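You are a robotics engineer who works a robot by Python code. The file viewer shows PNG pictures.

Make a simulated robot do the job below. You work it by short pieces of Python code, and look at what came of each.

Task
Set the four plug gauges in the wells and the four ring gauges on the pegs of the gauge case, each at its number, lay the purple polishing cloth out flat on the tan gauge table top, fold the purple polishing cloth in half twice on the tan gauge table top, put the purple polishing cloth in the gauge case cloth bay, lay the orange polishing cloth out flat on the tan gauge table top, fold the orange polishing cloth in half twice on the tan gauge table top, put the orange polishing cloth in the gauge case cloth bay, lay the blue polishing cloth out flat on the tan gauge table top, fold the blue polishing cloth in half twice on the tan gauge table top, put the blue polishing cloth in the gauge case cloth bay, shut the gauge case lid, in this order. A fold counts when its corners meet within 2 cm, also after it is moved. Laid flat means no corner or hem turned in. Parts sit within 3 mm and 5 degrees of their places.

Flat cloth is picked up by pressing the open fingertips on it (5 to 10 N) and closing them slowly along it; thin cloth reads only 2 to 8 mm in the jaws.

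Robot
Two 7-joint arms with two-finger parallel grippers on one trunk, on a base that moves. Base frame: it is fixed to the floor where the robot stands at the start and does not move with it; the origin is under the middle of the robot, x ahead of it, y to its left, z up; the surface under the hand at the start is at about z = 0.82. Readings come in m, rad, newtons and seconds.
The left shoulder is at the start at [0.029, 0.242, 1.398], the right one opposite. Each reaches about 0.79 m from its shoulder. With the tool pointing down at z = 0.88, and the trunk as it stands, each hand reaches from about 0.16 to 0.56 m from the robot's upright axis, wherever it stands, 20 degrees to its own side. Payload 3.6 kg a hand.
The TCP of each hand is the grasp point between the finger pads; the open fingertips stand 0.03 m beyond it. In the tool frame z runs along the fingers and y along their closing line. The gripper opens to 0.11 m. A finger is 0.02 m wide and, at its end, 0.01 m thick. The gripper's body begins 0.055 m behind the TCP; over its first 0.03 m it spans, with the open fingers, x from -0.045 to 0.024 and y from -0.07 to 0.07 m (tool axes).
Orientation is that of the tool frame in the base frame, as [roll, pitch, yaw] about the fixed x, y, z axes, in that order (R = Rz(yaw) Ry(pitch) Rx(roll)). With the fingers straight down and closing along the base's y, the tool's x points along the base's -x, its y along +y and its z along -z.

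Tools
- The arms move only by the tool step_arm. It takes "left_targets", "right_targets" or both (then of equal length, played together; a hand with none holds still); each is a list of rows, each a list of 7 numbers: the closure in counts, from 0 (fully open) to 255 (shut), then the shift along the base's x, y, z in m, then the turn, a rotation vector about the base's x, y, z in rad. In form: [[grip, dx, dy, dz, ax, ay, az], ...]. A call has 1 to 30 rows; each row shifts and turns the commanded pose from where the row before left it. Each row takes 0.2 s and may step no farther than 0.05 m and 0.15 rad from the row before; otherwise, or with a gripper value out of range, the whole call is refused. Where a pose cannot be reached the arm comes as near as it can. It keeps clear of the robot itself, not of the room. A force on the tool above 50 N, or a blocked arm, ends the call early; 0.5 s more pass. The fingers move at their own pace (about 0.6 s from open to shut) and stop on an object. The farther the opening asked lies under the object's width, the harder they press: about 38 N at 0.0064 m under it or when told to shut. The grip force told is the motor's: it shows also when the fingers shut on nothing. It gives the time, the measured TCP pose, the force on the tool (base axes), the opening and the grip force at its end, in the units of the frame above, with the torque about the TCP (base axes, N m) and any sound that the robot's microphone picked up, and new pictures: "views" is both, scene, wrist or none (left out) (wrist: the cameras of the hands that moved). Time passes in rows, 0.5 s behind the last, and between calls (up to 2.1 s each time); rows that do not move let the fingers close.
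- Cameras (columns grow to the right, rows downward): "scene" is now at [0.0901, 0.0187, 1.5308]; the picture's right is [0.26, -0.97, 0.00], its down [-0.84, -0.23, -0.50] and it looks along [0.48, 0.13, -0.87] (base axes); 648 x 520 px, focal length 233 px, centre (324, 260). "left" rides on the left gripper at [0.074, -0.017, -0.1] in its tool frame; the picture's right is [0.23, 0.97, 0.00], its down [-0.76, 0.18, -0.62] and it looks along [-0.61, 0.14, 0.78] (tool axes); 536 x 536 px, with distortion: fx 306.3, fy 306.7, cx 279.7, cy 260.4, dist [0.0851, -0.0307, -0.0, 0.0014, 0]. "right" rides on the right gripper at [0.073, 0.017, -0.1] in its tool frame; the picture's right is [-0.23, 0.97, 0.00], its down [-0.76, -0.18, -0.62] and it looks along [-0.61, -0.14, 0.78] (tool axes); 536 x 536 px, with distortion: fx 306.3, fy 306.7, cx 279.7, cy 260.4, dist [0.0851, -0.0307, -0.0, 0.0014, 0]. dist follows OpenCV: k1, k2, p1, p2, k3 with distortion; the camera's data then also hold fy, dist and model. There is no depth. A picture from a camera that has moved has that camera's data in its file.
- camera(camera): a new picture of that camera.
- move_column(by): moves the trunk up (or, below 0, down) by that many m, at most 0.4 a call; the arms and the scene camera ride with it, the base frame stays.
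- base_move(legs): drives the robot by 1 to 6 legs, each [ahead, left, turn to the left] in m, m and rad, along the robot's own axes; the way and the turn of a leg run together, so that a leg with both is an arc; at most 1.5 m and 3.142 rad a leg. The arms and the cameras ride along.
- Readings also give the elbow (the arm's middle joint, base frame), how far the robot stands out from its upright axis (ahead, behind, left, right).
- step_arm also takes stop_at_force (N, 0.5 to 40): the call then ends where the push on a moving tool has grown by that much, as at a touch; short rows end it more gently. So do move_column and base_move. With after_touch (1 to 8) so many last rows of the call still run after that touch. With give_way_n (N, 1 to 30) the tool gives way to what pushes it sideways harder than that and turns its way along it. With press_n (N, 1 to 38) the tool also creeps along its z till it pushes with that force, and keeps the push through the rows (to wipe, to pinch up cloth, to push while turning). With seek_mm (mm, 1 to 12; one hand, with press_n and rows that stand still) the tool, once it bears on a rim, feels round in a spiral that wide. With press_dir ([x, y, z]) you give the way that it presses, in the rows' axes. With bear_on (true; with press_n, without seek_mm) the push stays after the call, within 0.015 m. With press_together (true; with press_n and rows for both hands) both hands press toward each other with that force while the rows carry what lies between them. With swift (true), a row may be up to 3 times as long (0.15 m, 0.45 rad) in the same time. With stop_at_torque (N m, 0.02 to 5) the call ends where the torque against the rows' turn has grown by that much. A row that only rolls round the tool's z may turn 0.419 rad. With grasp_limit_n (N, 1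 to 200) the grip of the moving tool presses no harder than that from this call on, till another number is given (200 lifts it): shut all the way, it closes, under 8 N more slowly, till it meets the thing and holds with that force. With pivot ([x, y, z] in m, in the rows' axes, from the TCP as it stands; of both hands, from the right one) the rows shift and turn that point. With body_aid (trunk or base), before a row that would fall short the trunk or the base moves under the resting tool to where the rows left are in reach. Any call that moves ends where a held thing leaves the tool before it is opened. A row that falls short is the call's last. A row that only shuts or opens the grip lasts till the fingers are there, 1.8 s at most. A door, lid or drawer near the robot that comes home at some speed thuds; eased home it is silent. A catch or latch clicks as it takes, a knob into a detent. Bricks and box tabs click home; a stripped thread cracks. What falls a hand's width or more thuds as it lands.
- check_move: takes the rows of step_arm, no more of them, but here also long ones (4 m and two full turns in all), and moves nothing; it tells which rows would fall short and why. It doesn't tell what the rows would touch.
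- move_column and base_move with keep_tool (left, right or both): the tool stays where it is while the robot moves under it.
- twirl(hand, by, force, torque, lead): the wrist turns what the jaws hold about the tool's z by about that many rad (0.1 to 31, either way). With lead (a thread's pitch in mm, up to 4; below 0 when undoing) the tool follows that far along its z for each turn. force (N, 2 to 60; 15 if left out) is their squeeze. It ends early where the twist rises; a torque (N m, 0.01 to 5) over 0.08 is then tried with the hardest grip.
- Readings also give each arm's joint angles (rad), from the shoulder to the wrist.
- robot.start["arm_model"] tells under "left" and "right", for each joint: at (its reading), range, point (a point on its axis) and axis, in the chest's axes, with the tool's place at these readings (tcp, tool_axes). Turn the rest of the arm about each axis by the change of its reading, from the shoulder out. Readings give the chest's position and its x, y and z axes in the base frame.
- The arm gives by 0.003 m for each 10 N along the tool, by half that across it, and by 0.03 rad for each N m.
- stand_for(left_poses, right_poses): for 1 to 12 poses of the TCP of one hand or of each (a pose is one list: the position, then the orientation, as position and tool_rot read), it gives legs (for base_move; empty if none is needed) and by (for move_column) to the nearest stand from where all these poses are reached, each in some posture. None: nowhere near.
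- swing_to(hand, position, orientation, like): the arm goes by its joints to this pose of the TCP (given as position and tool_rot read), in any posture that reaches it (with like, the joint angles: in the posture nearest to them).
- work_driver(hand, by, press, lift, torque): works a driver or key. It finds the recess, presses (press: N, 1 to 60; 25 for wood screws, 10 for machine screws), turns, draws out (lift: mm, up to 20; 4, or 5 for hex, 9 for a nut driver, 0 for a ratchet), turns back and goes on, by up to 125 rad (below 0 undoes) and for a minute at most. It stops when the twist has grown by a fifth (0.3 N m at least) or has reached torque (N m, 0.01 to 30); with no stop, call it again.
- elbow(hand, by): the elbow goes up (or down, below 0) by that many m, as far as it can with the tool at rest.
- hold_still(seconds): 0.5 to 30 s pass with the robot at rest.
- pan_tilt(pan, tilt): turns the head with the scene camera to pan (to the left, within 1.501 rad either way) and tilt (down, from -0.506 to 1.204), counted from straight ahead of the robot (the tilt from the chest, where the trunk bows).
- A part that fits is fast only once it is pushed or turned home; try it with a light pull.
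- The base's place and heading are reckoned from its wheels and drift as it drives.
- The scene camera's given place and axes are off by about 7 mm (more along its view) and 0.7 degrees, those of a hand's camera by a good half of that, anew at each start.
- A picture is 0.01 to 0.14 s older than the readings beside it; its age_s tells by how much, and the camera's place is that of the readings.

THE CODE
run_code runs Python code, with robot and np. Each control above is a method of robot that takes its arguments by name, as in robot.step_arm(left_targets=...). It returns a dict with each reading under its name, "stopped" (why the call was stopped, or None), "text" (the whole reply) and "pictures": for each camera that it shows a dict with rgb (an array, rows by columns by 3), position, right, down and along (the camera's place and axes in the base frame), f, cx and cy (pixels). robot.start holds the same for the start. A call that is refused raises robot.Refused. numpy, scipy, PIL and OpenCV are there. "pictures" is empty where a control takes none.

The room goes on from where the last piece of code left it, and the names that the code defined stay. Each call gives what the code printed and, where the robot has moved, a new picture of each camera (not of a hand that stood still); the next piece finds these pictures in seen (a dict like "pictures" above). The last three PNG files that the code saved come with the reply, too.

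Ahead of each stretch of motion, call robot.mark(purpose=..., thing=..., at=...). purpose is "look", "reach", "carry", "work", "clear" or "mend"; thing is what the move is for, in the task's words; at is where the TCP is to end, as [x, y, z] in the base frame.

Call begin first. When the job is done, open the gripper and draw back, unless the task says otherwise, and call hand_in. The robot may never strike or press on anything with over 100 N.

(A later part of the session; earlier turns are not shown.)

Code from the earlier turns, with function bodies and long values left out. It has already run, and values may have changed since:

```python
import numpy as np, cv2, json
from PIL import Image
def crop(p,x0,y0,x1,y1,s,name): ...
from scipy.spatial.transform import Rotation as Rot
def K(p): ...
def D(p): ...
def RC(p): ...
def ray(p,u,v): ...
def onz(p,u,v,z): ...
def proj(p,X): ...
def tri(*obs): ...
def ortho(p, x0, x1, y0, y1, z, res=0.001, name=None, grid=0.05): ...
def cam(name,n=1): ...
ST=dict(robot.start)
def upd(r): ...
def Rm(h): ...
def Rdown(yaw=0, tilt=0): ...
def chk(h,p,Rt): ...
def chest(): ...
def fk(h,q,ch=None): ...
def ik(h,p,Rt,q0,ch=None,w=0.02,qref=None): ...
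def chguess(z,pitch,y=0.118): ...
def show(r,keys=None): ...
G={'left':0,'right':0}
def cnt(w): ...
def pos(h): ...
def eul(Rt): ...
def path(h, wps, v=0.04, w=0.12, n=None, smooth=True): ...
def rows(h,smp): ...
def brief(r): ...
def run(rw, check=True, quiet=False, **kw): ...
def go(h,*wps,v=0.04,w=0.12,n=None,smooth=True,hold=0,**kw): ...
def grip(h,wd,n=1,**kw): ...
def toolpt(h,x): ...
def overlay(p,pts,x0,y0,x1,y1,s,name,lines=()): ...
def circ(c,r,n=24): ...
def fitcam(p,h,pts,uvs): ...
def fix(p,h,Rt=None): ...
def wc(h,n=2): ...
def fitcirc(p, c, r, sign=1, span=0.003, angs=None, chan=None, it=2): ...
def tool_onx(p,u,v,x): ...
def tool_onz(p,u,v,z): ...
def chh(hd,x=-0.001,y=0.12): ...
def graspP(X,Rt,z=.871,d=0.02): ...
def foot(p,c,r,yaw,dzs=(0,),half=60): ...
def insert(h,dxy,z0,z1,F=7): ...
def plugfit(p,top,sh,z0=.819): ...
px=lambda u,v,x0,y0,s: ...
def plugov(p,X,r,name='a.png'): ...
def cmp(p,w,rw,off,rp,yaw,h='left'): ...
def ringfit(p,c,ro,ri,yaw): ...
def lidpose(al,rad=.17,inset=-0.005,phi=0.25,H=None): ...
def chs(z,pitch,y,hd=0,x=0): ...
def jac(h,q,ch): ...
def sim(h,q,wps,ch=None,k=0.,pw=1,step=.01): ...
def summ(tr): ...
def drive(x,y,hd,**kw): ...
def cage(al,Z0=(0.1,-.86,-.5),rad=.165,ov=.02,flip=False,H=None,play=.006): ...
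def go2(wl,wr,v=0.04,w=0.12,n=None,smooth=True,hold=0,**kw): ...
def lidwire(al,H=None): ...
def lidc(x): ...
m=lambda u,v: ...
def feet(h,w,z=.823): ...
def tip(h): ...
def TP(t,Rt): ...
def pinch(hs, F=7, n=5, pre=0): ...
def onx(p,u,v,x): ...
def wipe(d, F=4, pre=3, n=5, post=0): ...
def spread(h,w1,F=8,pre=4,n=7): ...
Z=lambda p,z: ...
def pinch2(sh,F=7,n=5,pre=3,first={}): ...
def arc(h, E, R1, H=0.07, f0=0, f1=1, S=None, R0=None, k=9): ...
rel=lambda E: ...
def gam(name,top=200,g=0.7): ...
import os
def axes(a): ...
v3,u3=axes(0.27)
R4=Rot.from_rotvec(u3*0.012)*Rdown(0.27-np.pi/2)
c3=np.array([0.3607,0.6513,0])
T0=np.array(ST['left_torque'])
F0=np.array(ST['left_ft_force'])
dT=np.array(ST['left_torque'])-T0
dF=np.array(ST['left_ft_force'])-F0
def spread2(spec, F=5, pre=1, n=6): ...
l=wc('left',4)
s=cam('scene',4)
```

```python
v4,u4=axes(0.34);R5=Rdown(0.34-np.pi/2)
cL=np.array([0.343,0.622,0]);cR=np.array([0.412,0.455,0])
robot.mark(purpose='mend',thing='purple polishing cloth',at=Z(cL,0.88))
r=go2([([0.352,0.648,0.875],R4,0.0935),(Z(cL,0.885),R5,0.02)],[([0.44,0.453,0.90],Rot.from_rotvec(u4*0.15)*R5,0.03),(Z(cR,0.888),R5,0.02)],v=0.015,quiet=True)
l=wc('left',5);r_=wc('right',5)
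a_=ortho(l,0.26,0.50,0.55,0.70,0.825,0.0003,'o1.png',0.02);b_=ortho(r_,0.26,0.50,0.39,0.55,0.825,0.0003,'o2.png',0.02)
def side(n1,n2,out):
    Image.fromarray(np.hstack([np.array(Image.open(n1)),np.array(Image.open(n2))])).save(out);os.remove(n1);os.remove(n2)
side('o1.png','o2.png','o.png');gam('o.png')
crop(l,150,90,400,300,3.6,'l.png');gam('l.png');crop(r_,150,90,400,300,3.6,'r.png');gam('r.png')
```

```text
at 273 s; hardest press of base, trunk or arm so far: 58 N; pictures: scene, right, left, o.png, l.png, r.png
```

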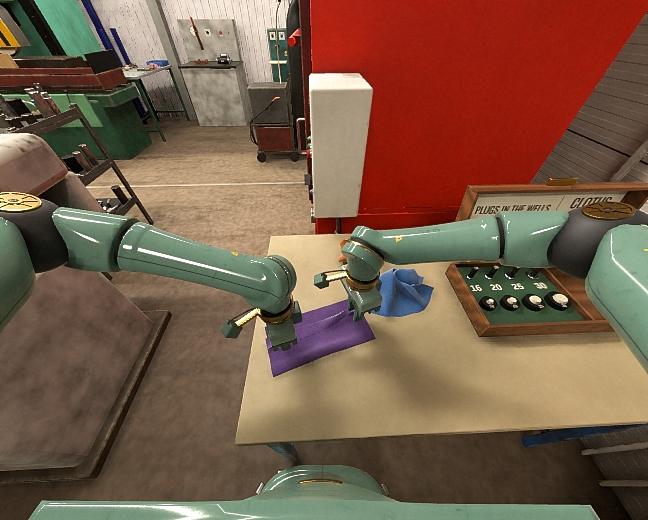

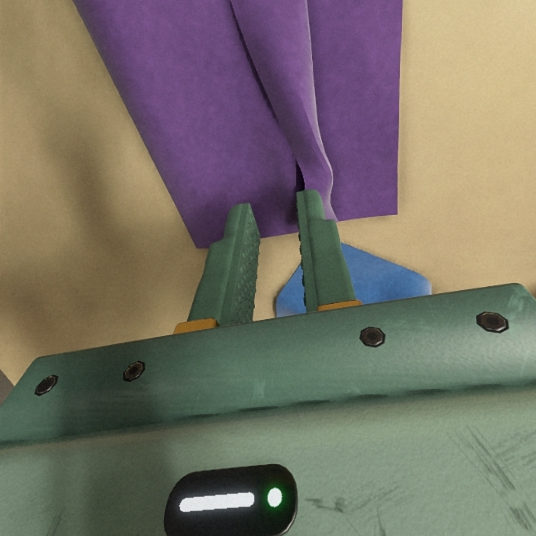

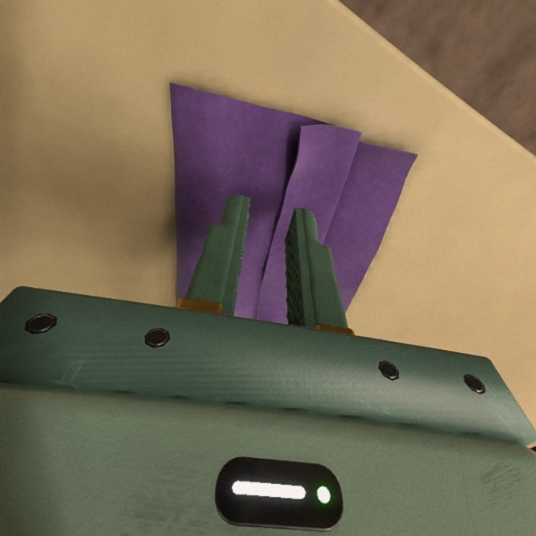

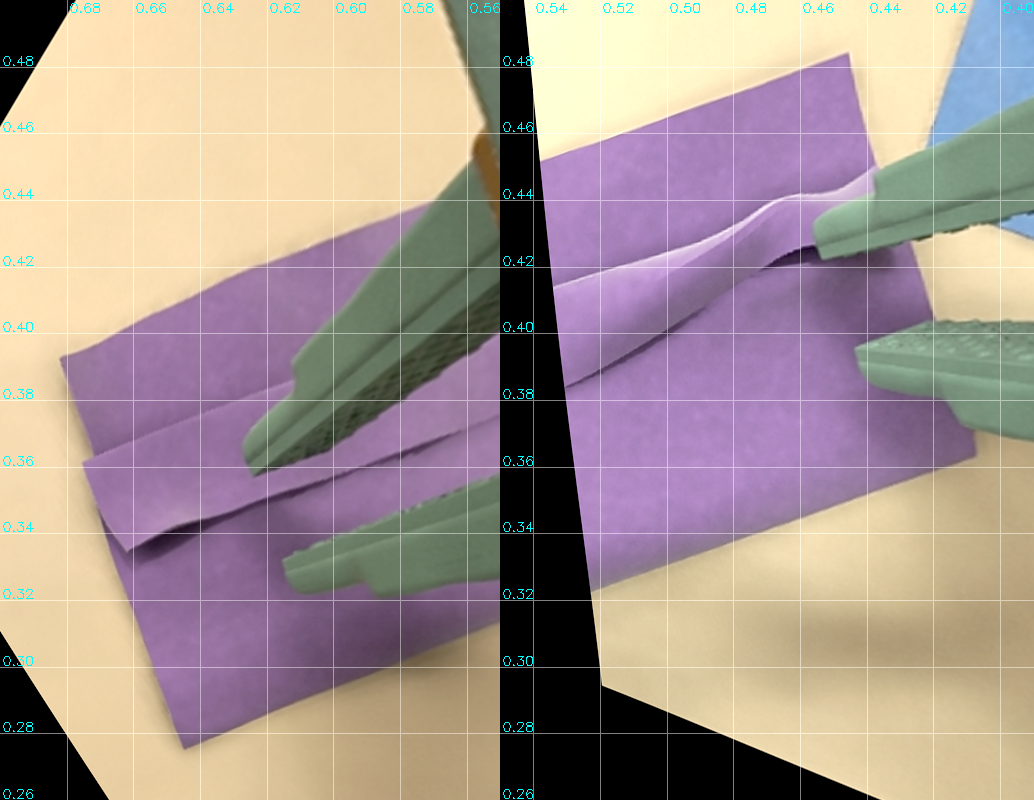

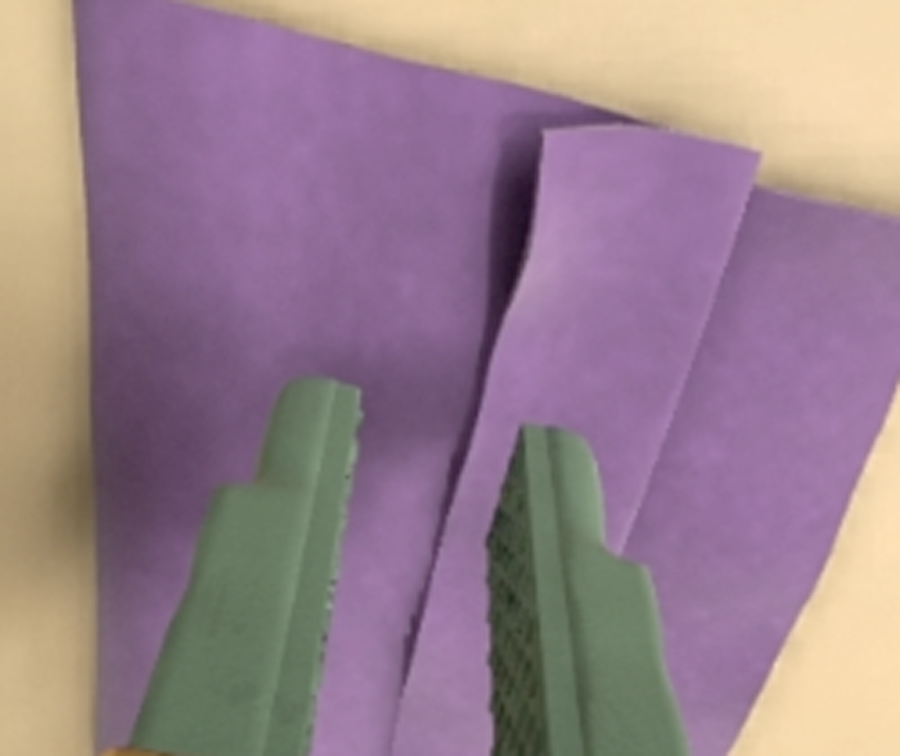

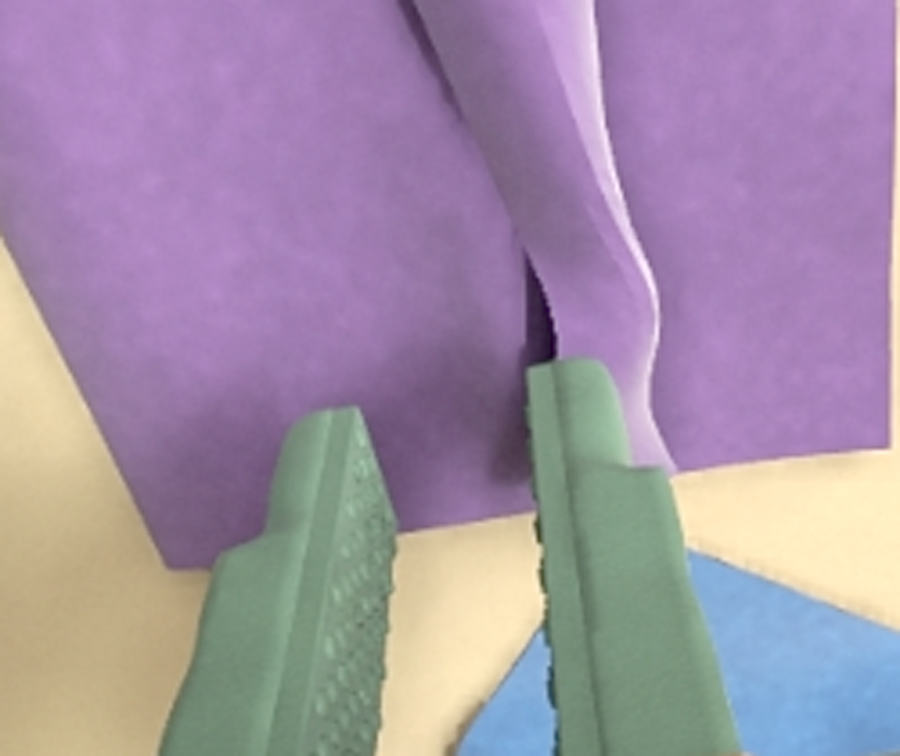

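```python
R6=Rot.from_rotvec(-u4*0.03)*R5
cL=0.520*v4+0.503*u4;cR=0.536*v4+0.287*u4
robot.mark(purpose='mend',thing='purple polishing cloth',at=Z(cL+0.03*v4,0.854))
r=go2([(Z(cL-0.001*v4,0.872),R6,0.0),(Z(cL-0.001*v4,0.857),R6,0.0)],[(Z(cR-0.001*v4,0.875),R6,0.0),(Z(cR-0.001*v4,0.857),R6,0.0)],v=0.012,quiet=True)
r=spread2({'left':(0.06,0.03*v4),'right':(0.054,0.027*v4)},F=3,pre=3,n=10)
l=wc('left',4);r_=wc('right',4)
s=cam('scene',4);ortho(s,0.25,0.55,0.35,0.75,0.823,0.0004,'o.png')
crop(l,130,90,420,310,3.3,'l.png');gam('l.png');crop(r_,130,60,420,300,3.3,'r.png');gam('r.png')
```

```text
t 278.1
 left p [0.3492, 0.6567, 0.855] rot [3.115, 0.001, 1.916] F [-1.3, -0.1, 4.2] w 0.0598 gf 0.6 elbow [0.3  0.91 1.18] q [ 1.6  0.5 -2.1  1.9  1.6 -1.3  0.7]
 right p [0.4328, 0.4577, 0.8557] rot [3.121, 0.005, 1.906] F [-0.3, -0.5, 1.7] w 0.0543 gf 0.1 elbow [0.32 0.22 1.16] q [ 1.6  0.3 -1.9  1.5 -2.1  1.4 -1. ]
 >> left joints allow a turn about the tool's z of: [3.665, -2.269]
 >> right joints allow a turn about the tool's z of: [4.538, -2.094]
at 278 s; hardest press of base, trunk or arm so far: 58 N; pictures: scene, right, left, o.png, l.png, r.png
```

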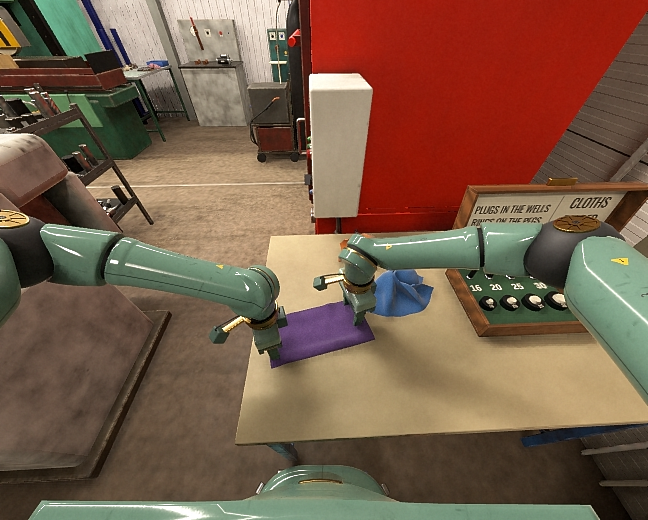

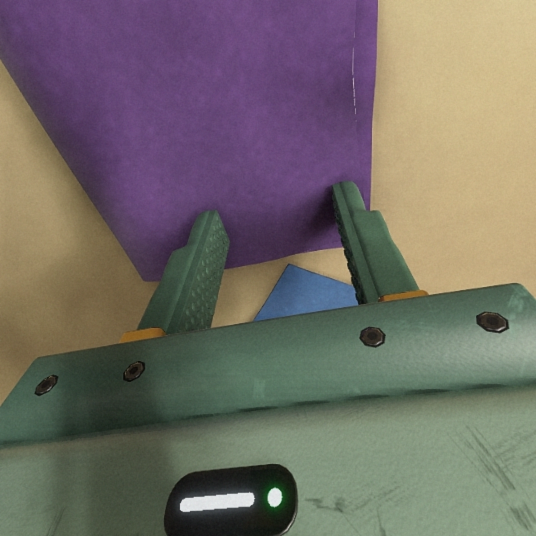

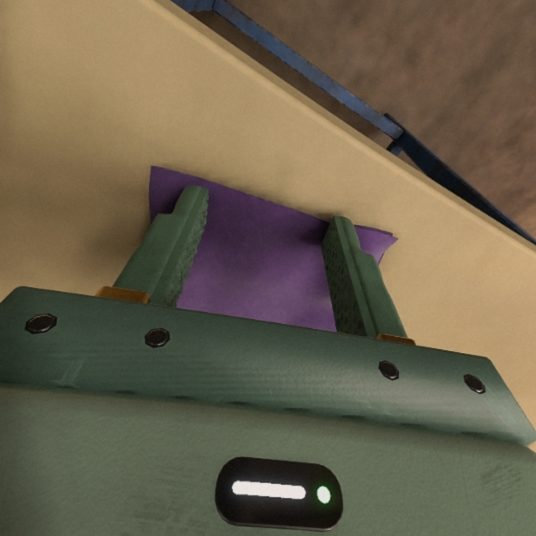

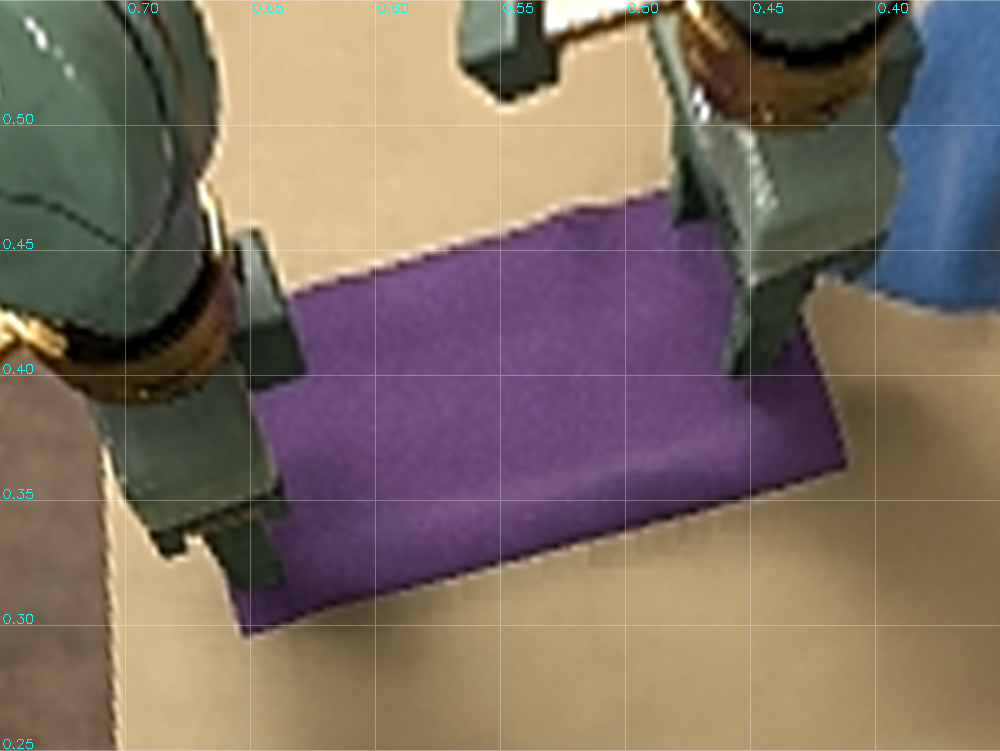

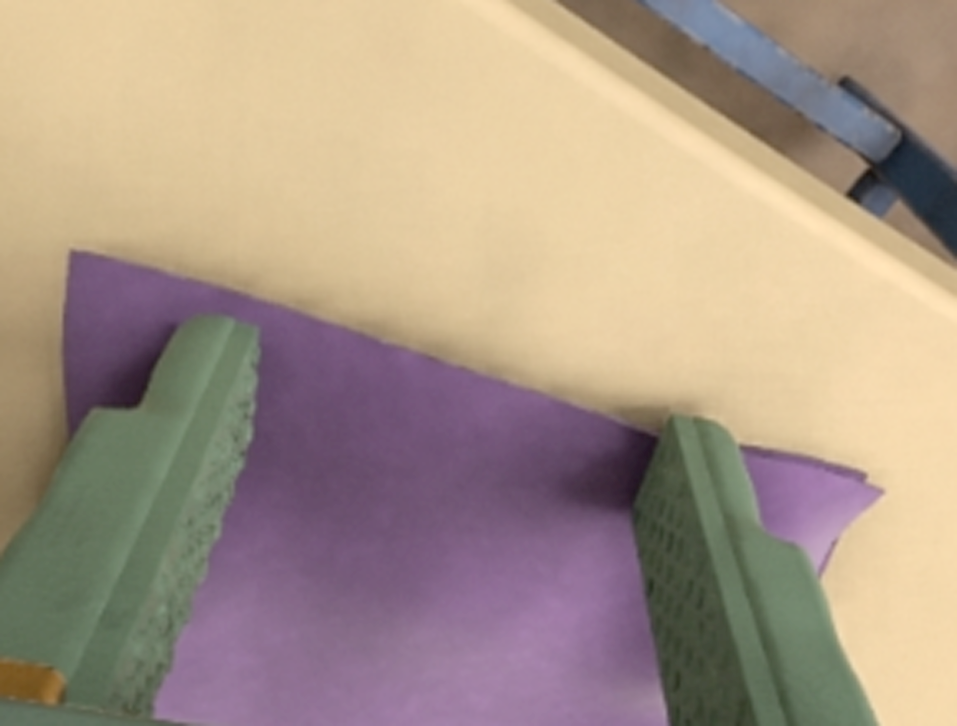

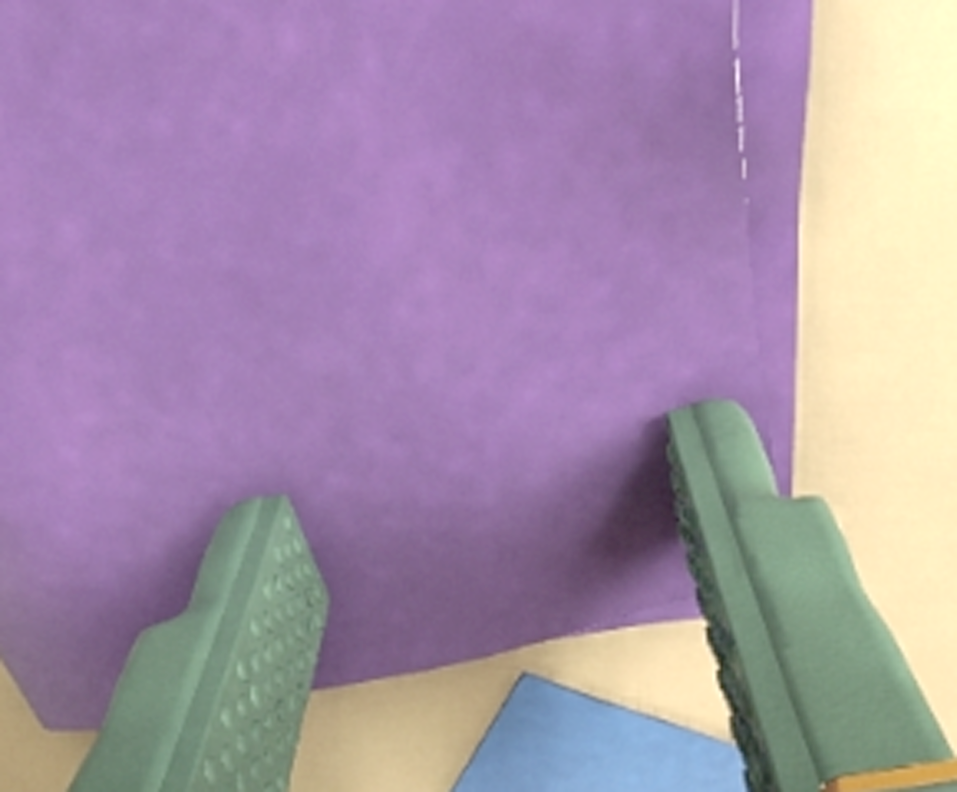

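```python
def chk(wl,wr,v=0.05,w=0.15,n=None):
    if n is None: n=min(30,max(len(path('left',wl,v,w,None,True)),len(path('right',wr,v,w,None,True))))
    rw={'left':rows('left',path('left',wl,v,w,n,True)),'right':rows('right',path('right',wr,v,w,n,True))}
    return n,robot.check_move(left_targets=rw['left'],right_targets=rw['right'])['text']
a=0.28;v5,u5=axes(a)
A0=np.array([0.291,0.650,0]);B0=np.array([0.410,0.685,0])
for lean in (0,0.09,0.18,0.27):
    RL=Rot.from_rotvec(-u5*lean)*Rdown(a);RR=Rot.from_rotvec(u5*lean)*Rdown(a-np.pi)
    tL=A0+0.012*v5-0.03*u5+[0,0,.827];tR=B0-0.012*v5-0.03*u5+[0,0,.827]
    wl=[([0.345,0.657,0.89],R6,0.05),([0.29,0.64,0.91],Rdown(-0.4),0.042),(TP(tL+[0,0,.04],RL),RL,0.042),(TP(tL,RL),RL,0.042)]
    wr=[([0.433,0.458,0.89],R6,0.05),([0.45,0.52,0.91],Rdown(-2.3),0.042),(TP(tR+[0.02,-0.02,.04],RR),RR,0.042),(TP(tR,RR),RR,0.042)]
    print(lean,chk(wl,wr))
```

```text
0 (15, 'right hand would fall short: row 15 (row 15: the arm would meet the other arm; short by 0.005 m and 0.0 rad; the last pose is in reach with the trunk moved by -0.25 m; with body_aid the robot looks for a place from which the rows are in reach)')
0.09 (15, 'every row is in reach')
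0.18 (15, 'every row is in reach')
0.27 (15, 'right hand would fall short: row 13, 14 (row 13: joint 2 at its end (1 is at the shoulder); short by 0.004 m and 0.017 rad; the last pose is in reach with the trunk moved by -0.05 m; with body_aid the robot looks for a place from which the rows are in reach)')
at 278 s; hardest press of base, trunk or arm so far: 58 N; pictures: scene
```

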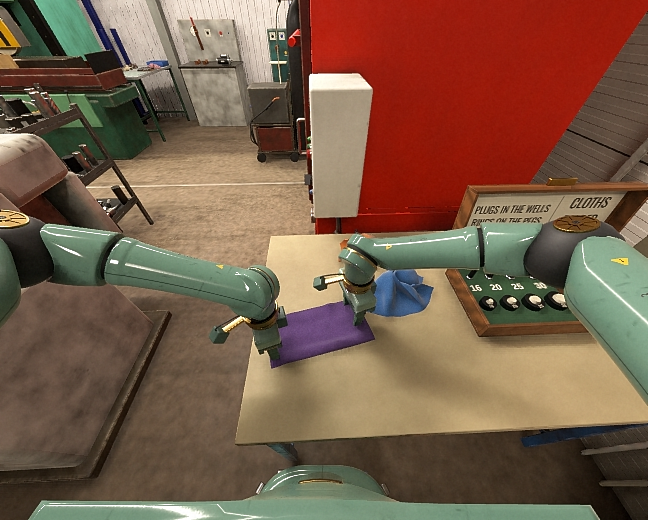

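```python
lean=0.06
RL=Rot.from_rotvec(-u5*lean)*Rdown(a);RR=Rot.from_rotvec(u5*lean)*Rdown(a-np.pi)
tL=A0+0.012*v5-0.03*u5+[0,0,.827];tR=B0-0.012*v5-0.03*u5+[0,0,.827]
wl=[([0.349,0.657,0.88],R6,0.06),([0.30,0.64,0.915],Rdown(-0.4),0.04),(TP(tL+[-0.005,0,.05],RL),RL,0.04)]
wr=[([0.433,0.458,0.88],R6,0.054),([0.45,0.52,0.915],Rdown(-2.3),0.04),(TP(tR+[0.015,-0.005,.05],RR),RR,0.04)]
robot.mark(purpose='reach',thing='purple polishing cloth',at=list(wl[-1][0]))
r=go2(wl,wr,v=0.035,w=0.14,hold=2)
l=wc('left',5);r_=wc('right',5)
a_=ortho(l,0.26,0.50,0.55,0.71,0.824,0.0003,'o1.png',0.02);b_=ortho(r_,0.26,0.50,0.55,0.71,0.824,0.0003,'o2.png',0.02)
side('o1.png','o2.png','o.png');gam('o.png')
s=cam('scene',4);ortho(s,0.25,0.55,0.35,0.75,0.824,0.0004,'s.png')
```

```text
t 281.5
 left p [0.305, 0.6239, 0.9065] rot [3.131, 0.056, -2.864] F [0.1, 0.5, 0.1] w 0.0393 gf 0.1 elbow [0.31 0.87 1.24] q [ 1.8  0.4 -2.1  2.1  1.7 -1.3  2.4]
 right p [0.4244, 0.6483, 0.9065] rot [3.131, 0.061, 0.285] F [0.2, -0.2, 0.0] w 0.0403 gf 0.0 elbow [0.3  0.4  1.15] q [ 1.5 -0.3 -1.7  0.9 -2.1  1.7  0.4]
 >> left joints allow a turn about the tool's z of: [5.411, -0.524]
 >> right joints allow a turn about the tool's z of: [2.793, -3.316]
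at 281 s; hardest press of base, trunk or arm so far: 58 N; pictures: scene, right, left, o.png, s.png
```

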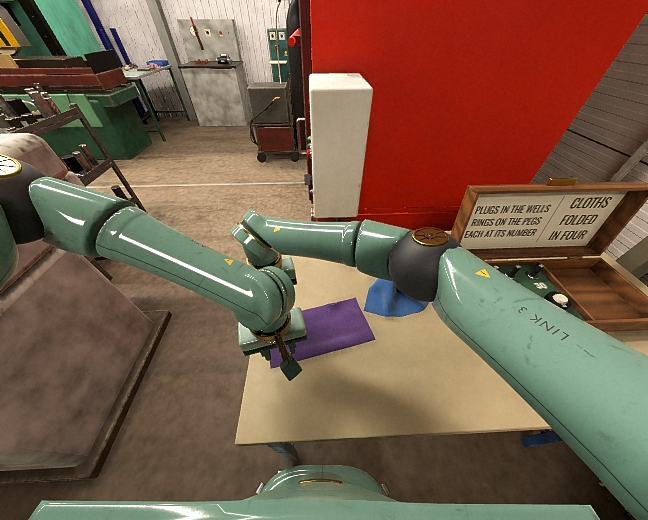

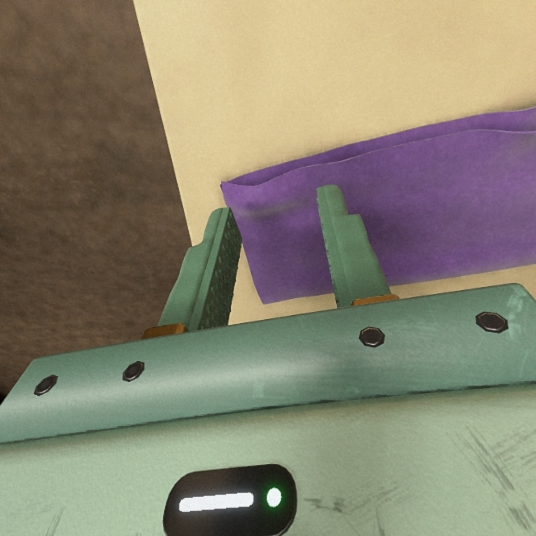

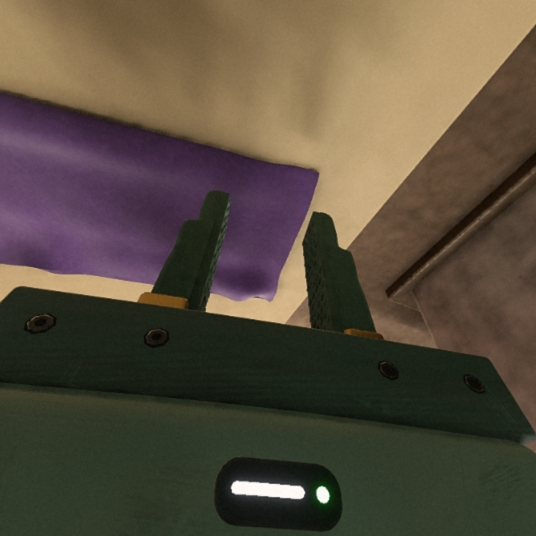

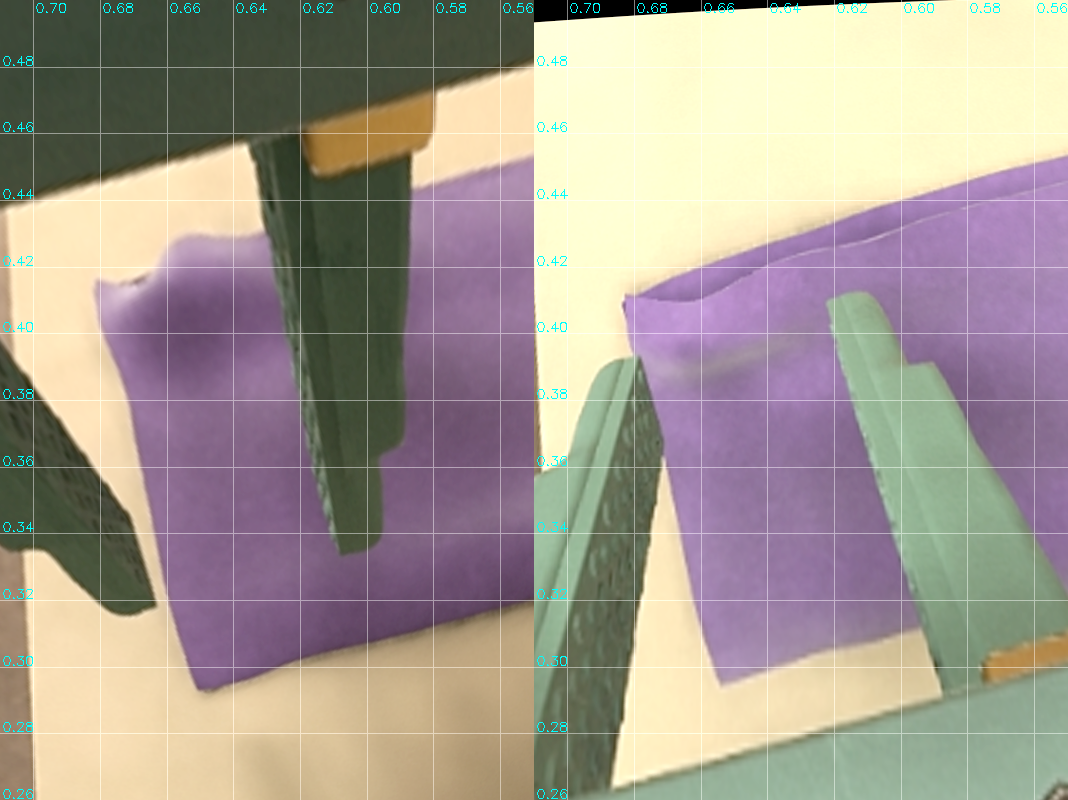

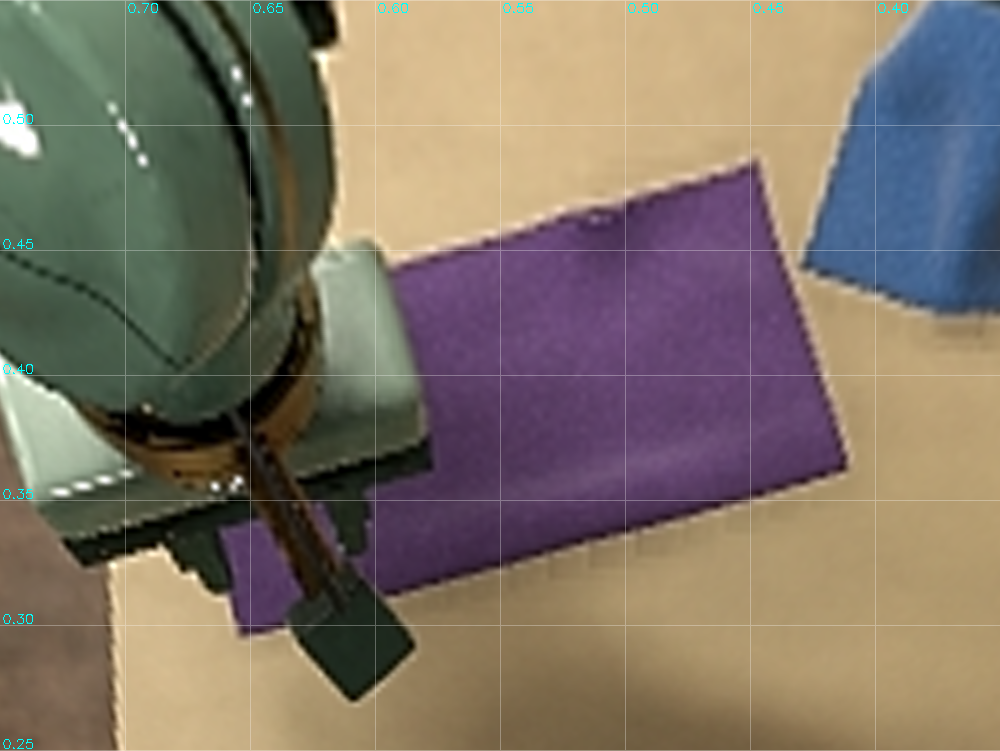

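```python
A0=np.array([0.293,0.651,0]);B0=np.array([0.411,0.683,0])
tL=A0+0.012*v5-0.0296*u5+[0,0,.829];tR=B0-0.014*v5-0.0296*u5+[0,0,.829]
wl=[(TP(tL+[0,0,.02],RL),RL,0.04),(TP(tL,RL),RL,0.04)];wr=[(TP(tR+[0.002,0,.02],RR),RR,0.04),(TP(tR,RR),RR,0.04)]
# dry run of the whole fold as well
EL=np.array([0.359,0.408,.834])+0.012*v5+0.05*u5;ER=np.array([0.483,0.445,.834])-0.014*v5+0.05*u5
T=Rot.from_rotvec(v5*0.3);print((T*RL).apply([0,0,1]))
print(chk(wl+arc('left',EL,T*RL,0.057,0,1,tL,RL),wr+arc('right',ER,T*RR,0.057,0,1,tR,RR),v=0.02))
robot.mark(purpose='reach',thing='purple polishing cloth',at=list(wl[-1][0]))
r=go2(wl,wr,v=0.02,quiet=True)
l=wc('left',3);r_=wc('right',3)
overlay(l,[],180,130,380,300,4.8,'l.png',feet('left',ST['left_width'],0.823));overlay(r_,[],180,130,380,300,4.8,'r.png',feet('right',ST['right_width'],0.823));gam('l.png');gam('r.png')
```

```text
[-0.0239  0.3001 -0.9536]
(16, 'left hand would fall short: row 14 (row 14: the arm would meet the other arm; short by 0.011 m and 0.0 rad; another posture of the arm reaches the last pose; with body_aid the robot looks for a place from which the rows are in reach)')
at 283 s; hardest press of base, trunk or arm so far: 58 N; pictures: scene, right, left, l.png, r.png
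```

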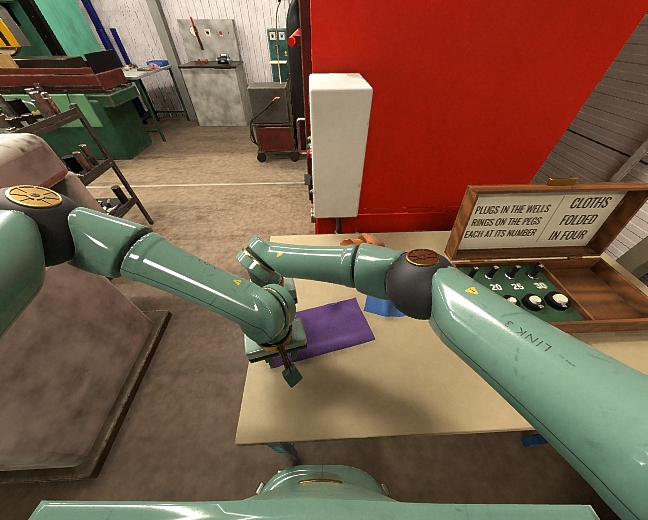

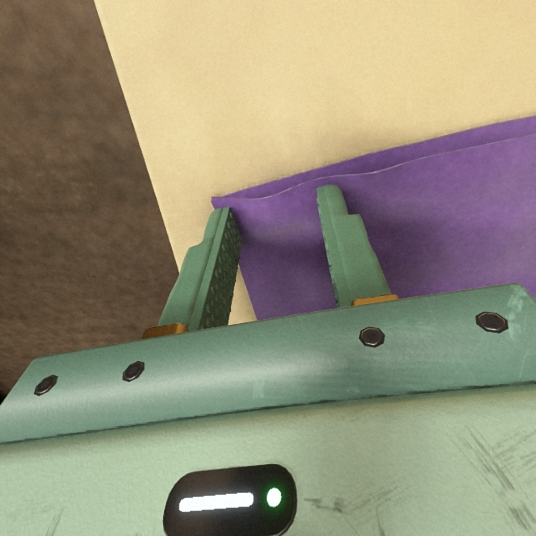

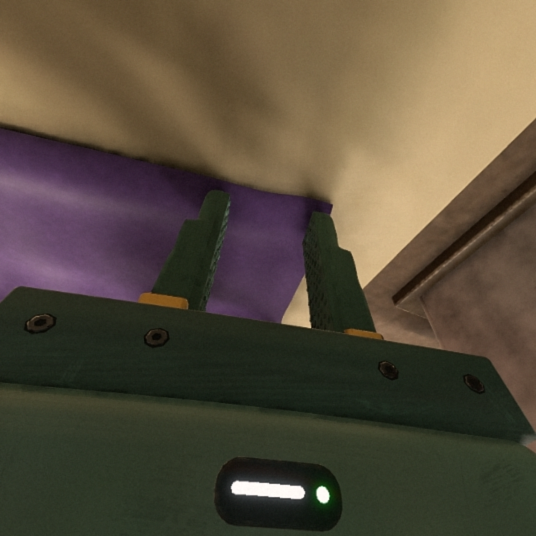

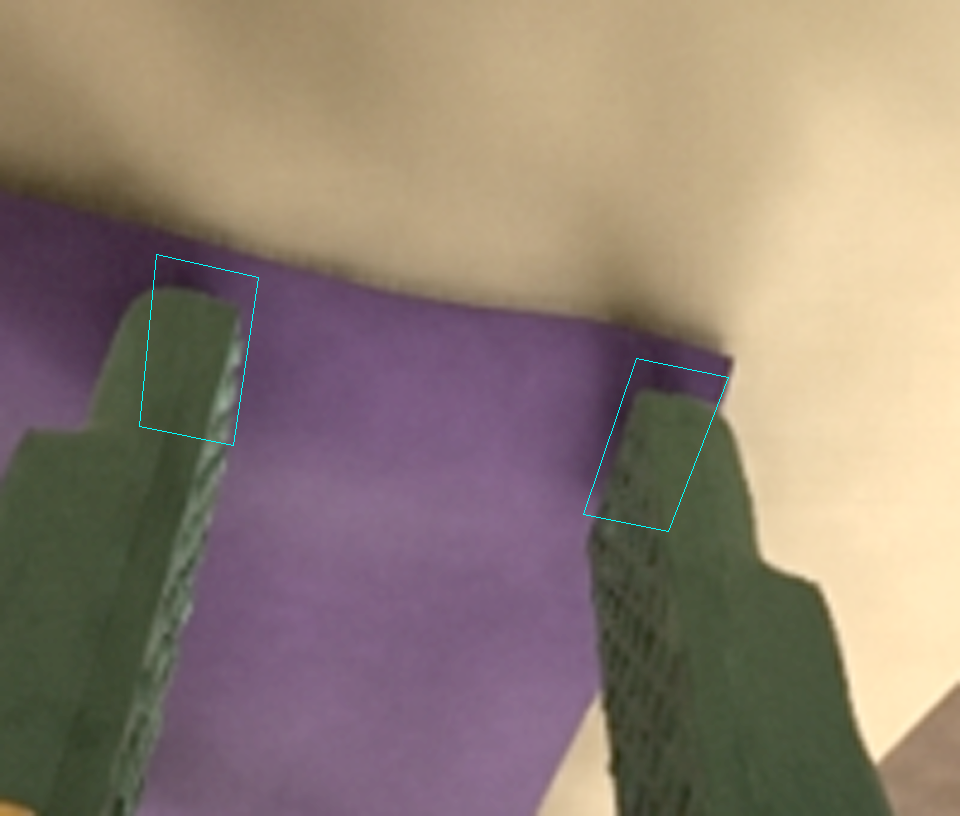

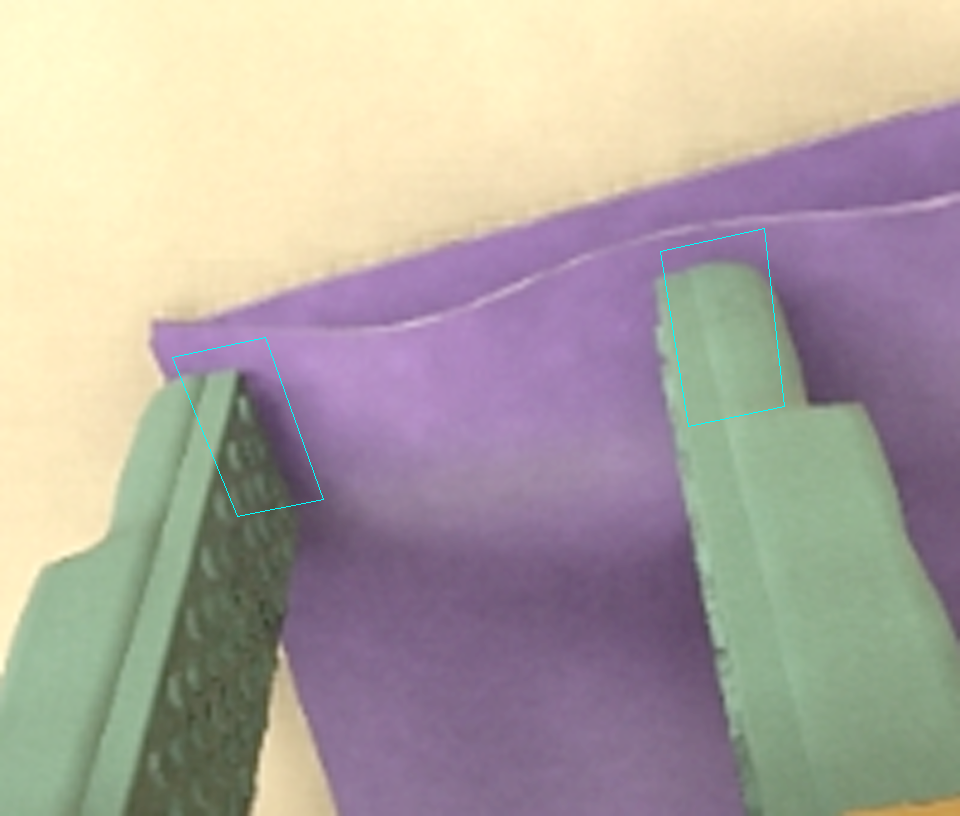

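```python
robot.mark(purpose='work',thing='purple polishing cloth',at=list(pos('left')-0.01*u5))
r=pinch2({'left':-0.010*u5,'right':-0.010*u5},F=10,n=7,pre=4)
l=wc('left',4);r_=wc('right',4)
crop(l,160,120,400,320,4,'l.png');crop(r_,160,120,400,320,4,'r.png');gam('l.png');gam('r.png')
s=cam('scene',4);ortho(s,0.25,0.55,0.35,0.75,0.824,0.0004,'s.png')
```

```text
t 285.4
 left p [0.3131, 0.6164, 0.8539] rot [3.14, 0.065, -2.864] F [-0.5, 3.1, 12.9] w 0.0044 gf 6.2 elbow [0.32 0.86 1.2 ] q [ 1.7  0.3 -2.2  2.   1.6 -1.3  2.4]
 right p [0.4091, 0.6438, 0.8553] rot [-3.135, 0.059, 0.279] F [-1.0, 2.3, 9.4] w 0.0044 gf 5.2 elbow [0.3  0.39 1.12] q [ 1.4 -0.2 -1.7  0.9 -2.2  1.6  0.4]
 >> left joints allow a turn about the tool's z of: [5.411, -0.524]
 >> right joints allow a turn about the tool's z of: [2.793, -3.491]
at 285 s; hardest press of base, trunk or arm so far: 58 N; pictures: scene, right, left, l.png, r.png, s.png
```

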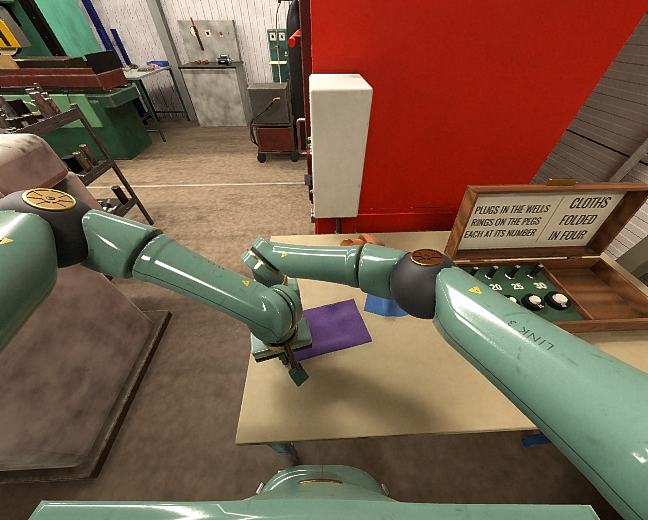

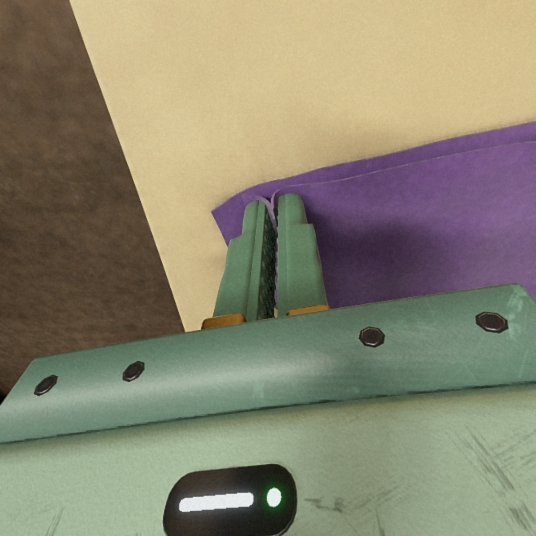

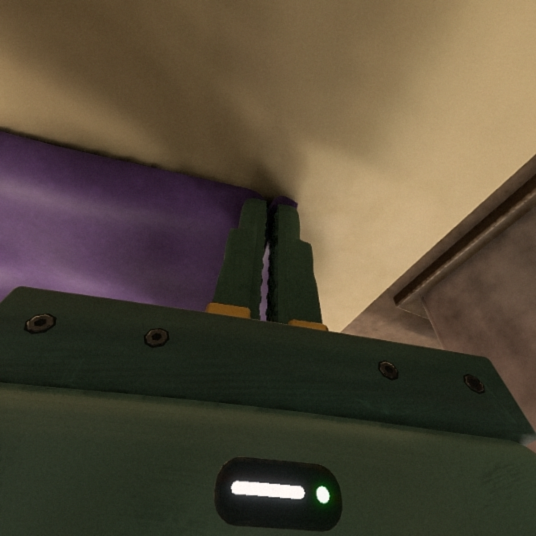

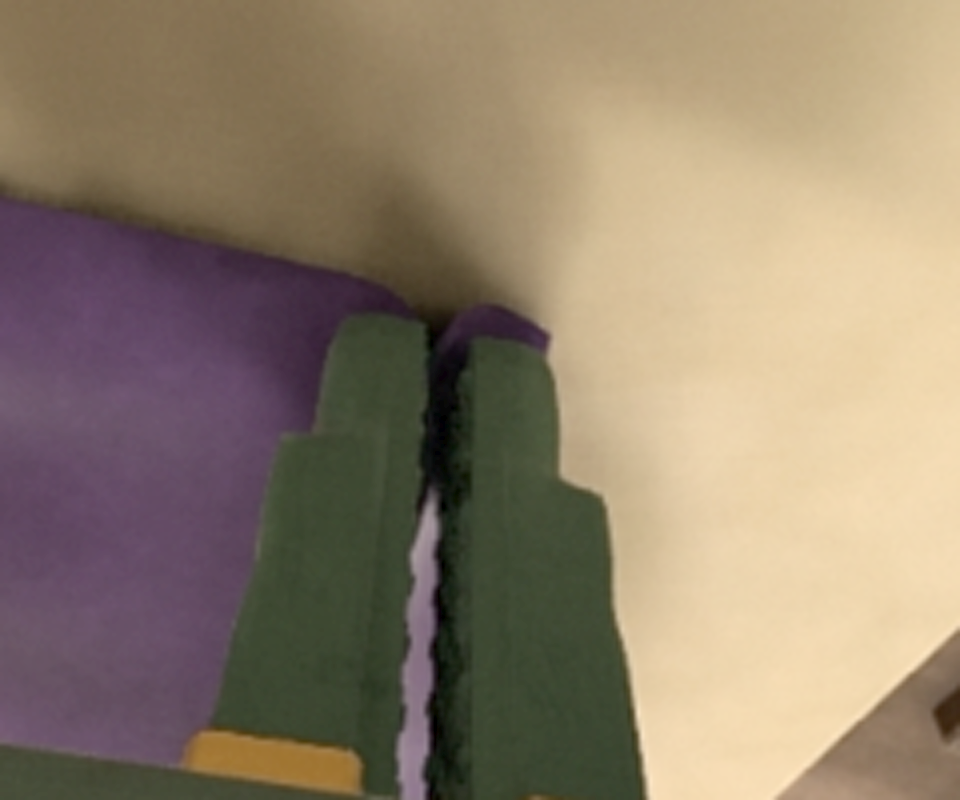

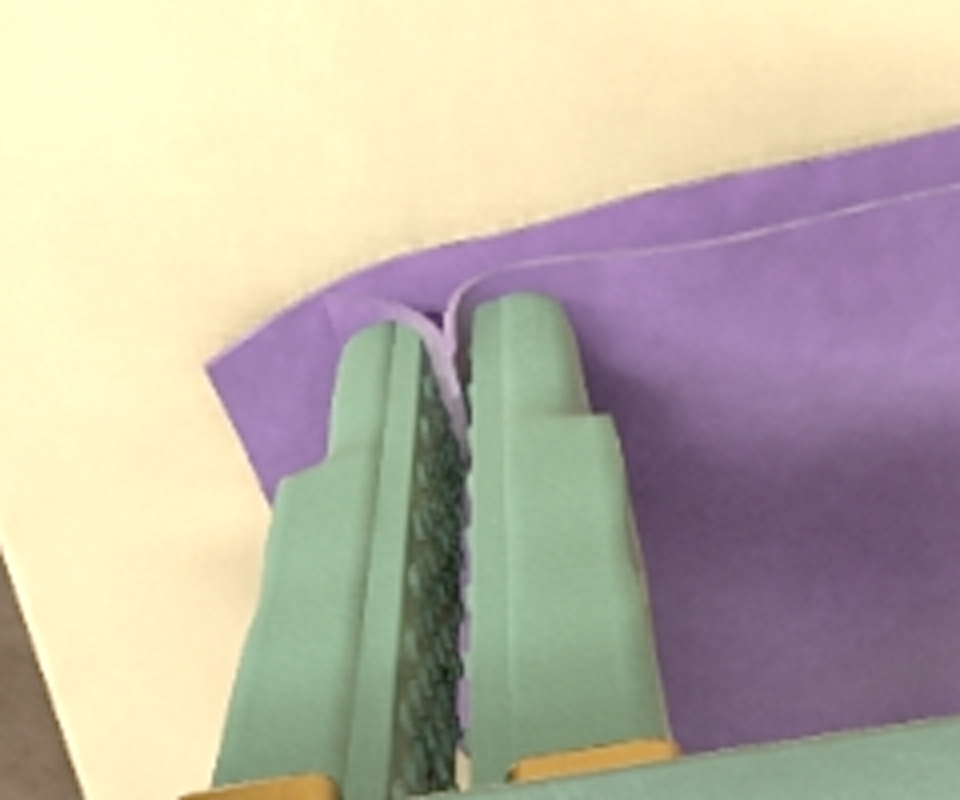

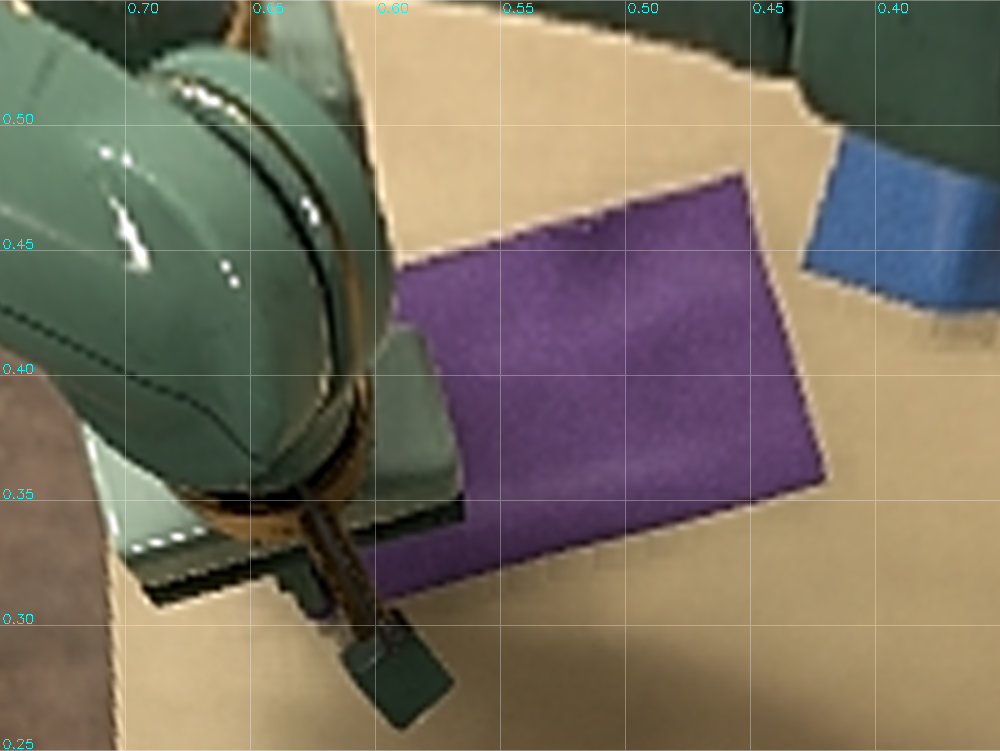

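```python
r=upd(robot.hold_still(seconds=0.5));brief(r)
l=wc('left',4);r_=wc('right',6)
crop(r_,190,150,340,290,6.5,'r.png');gam('r.png',200,0.9)
```

```text
t 285.9
 left p [0.3131, 0.6163, 0.8539] rot [3.138, 0.065, -2.864] F [-0.2, 2.8, 12.1] w 0.0044 gf 6.6 elbow [0.32 0.86 1.2 ] q [ 1.7  0.3 -2.2  2.   1.6 -1.3  2.4]
 right p [0.4091, 0.6438, 0.8553] rot [-3.133, 0.059, 0.279] F [-1.2, 2.5, 10.2] w 0.0044 gf 5.0 elbow [0.3  0.39 1.12] q [ 1.4 -0.2 -1.7  0.9 -2.2  1.6  0.4]
at 286 s; hardest press of base, trunk or arm so far: 58 N; pictures: scene, r.png
```

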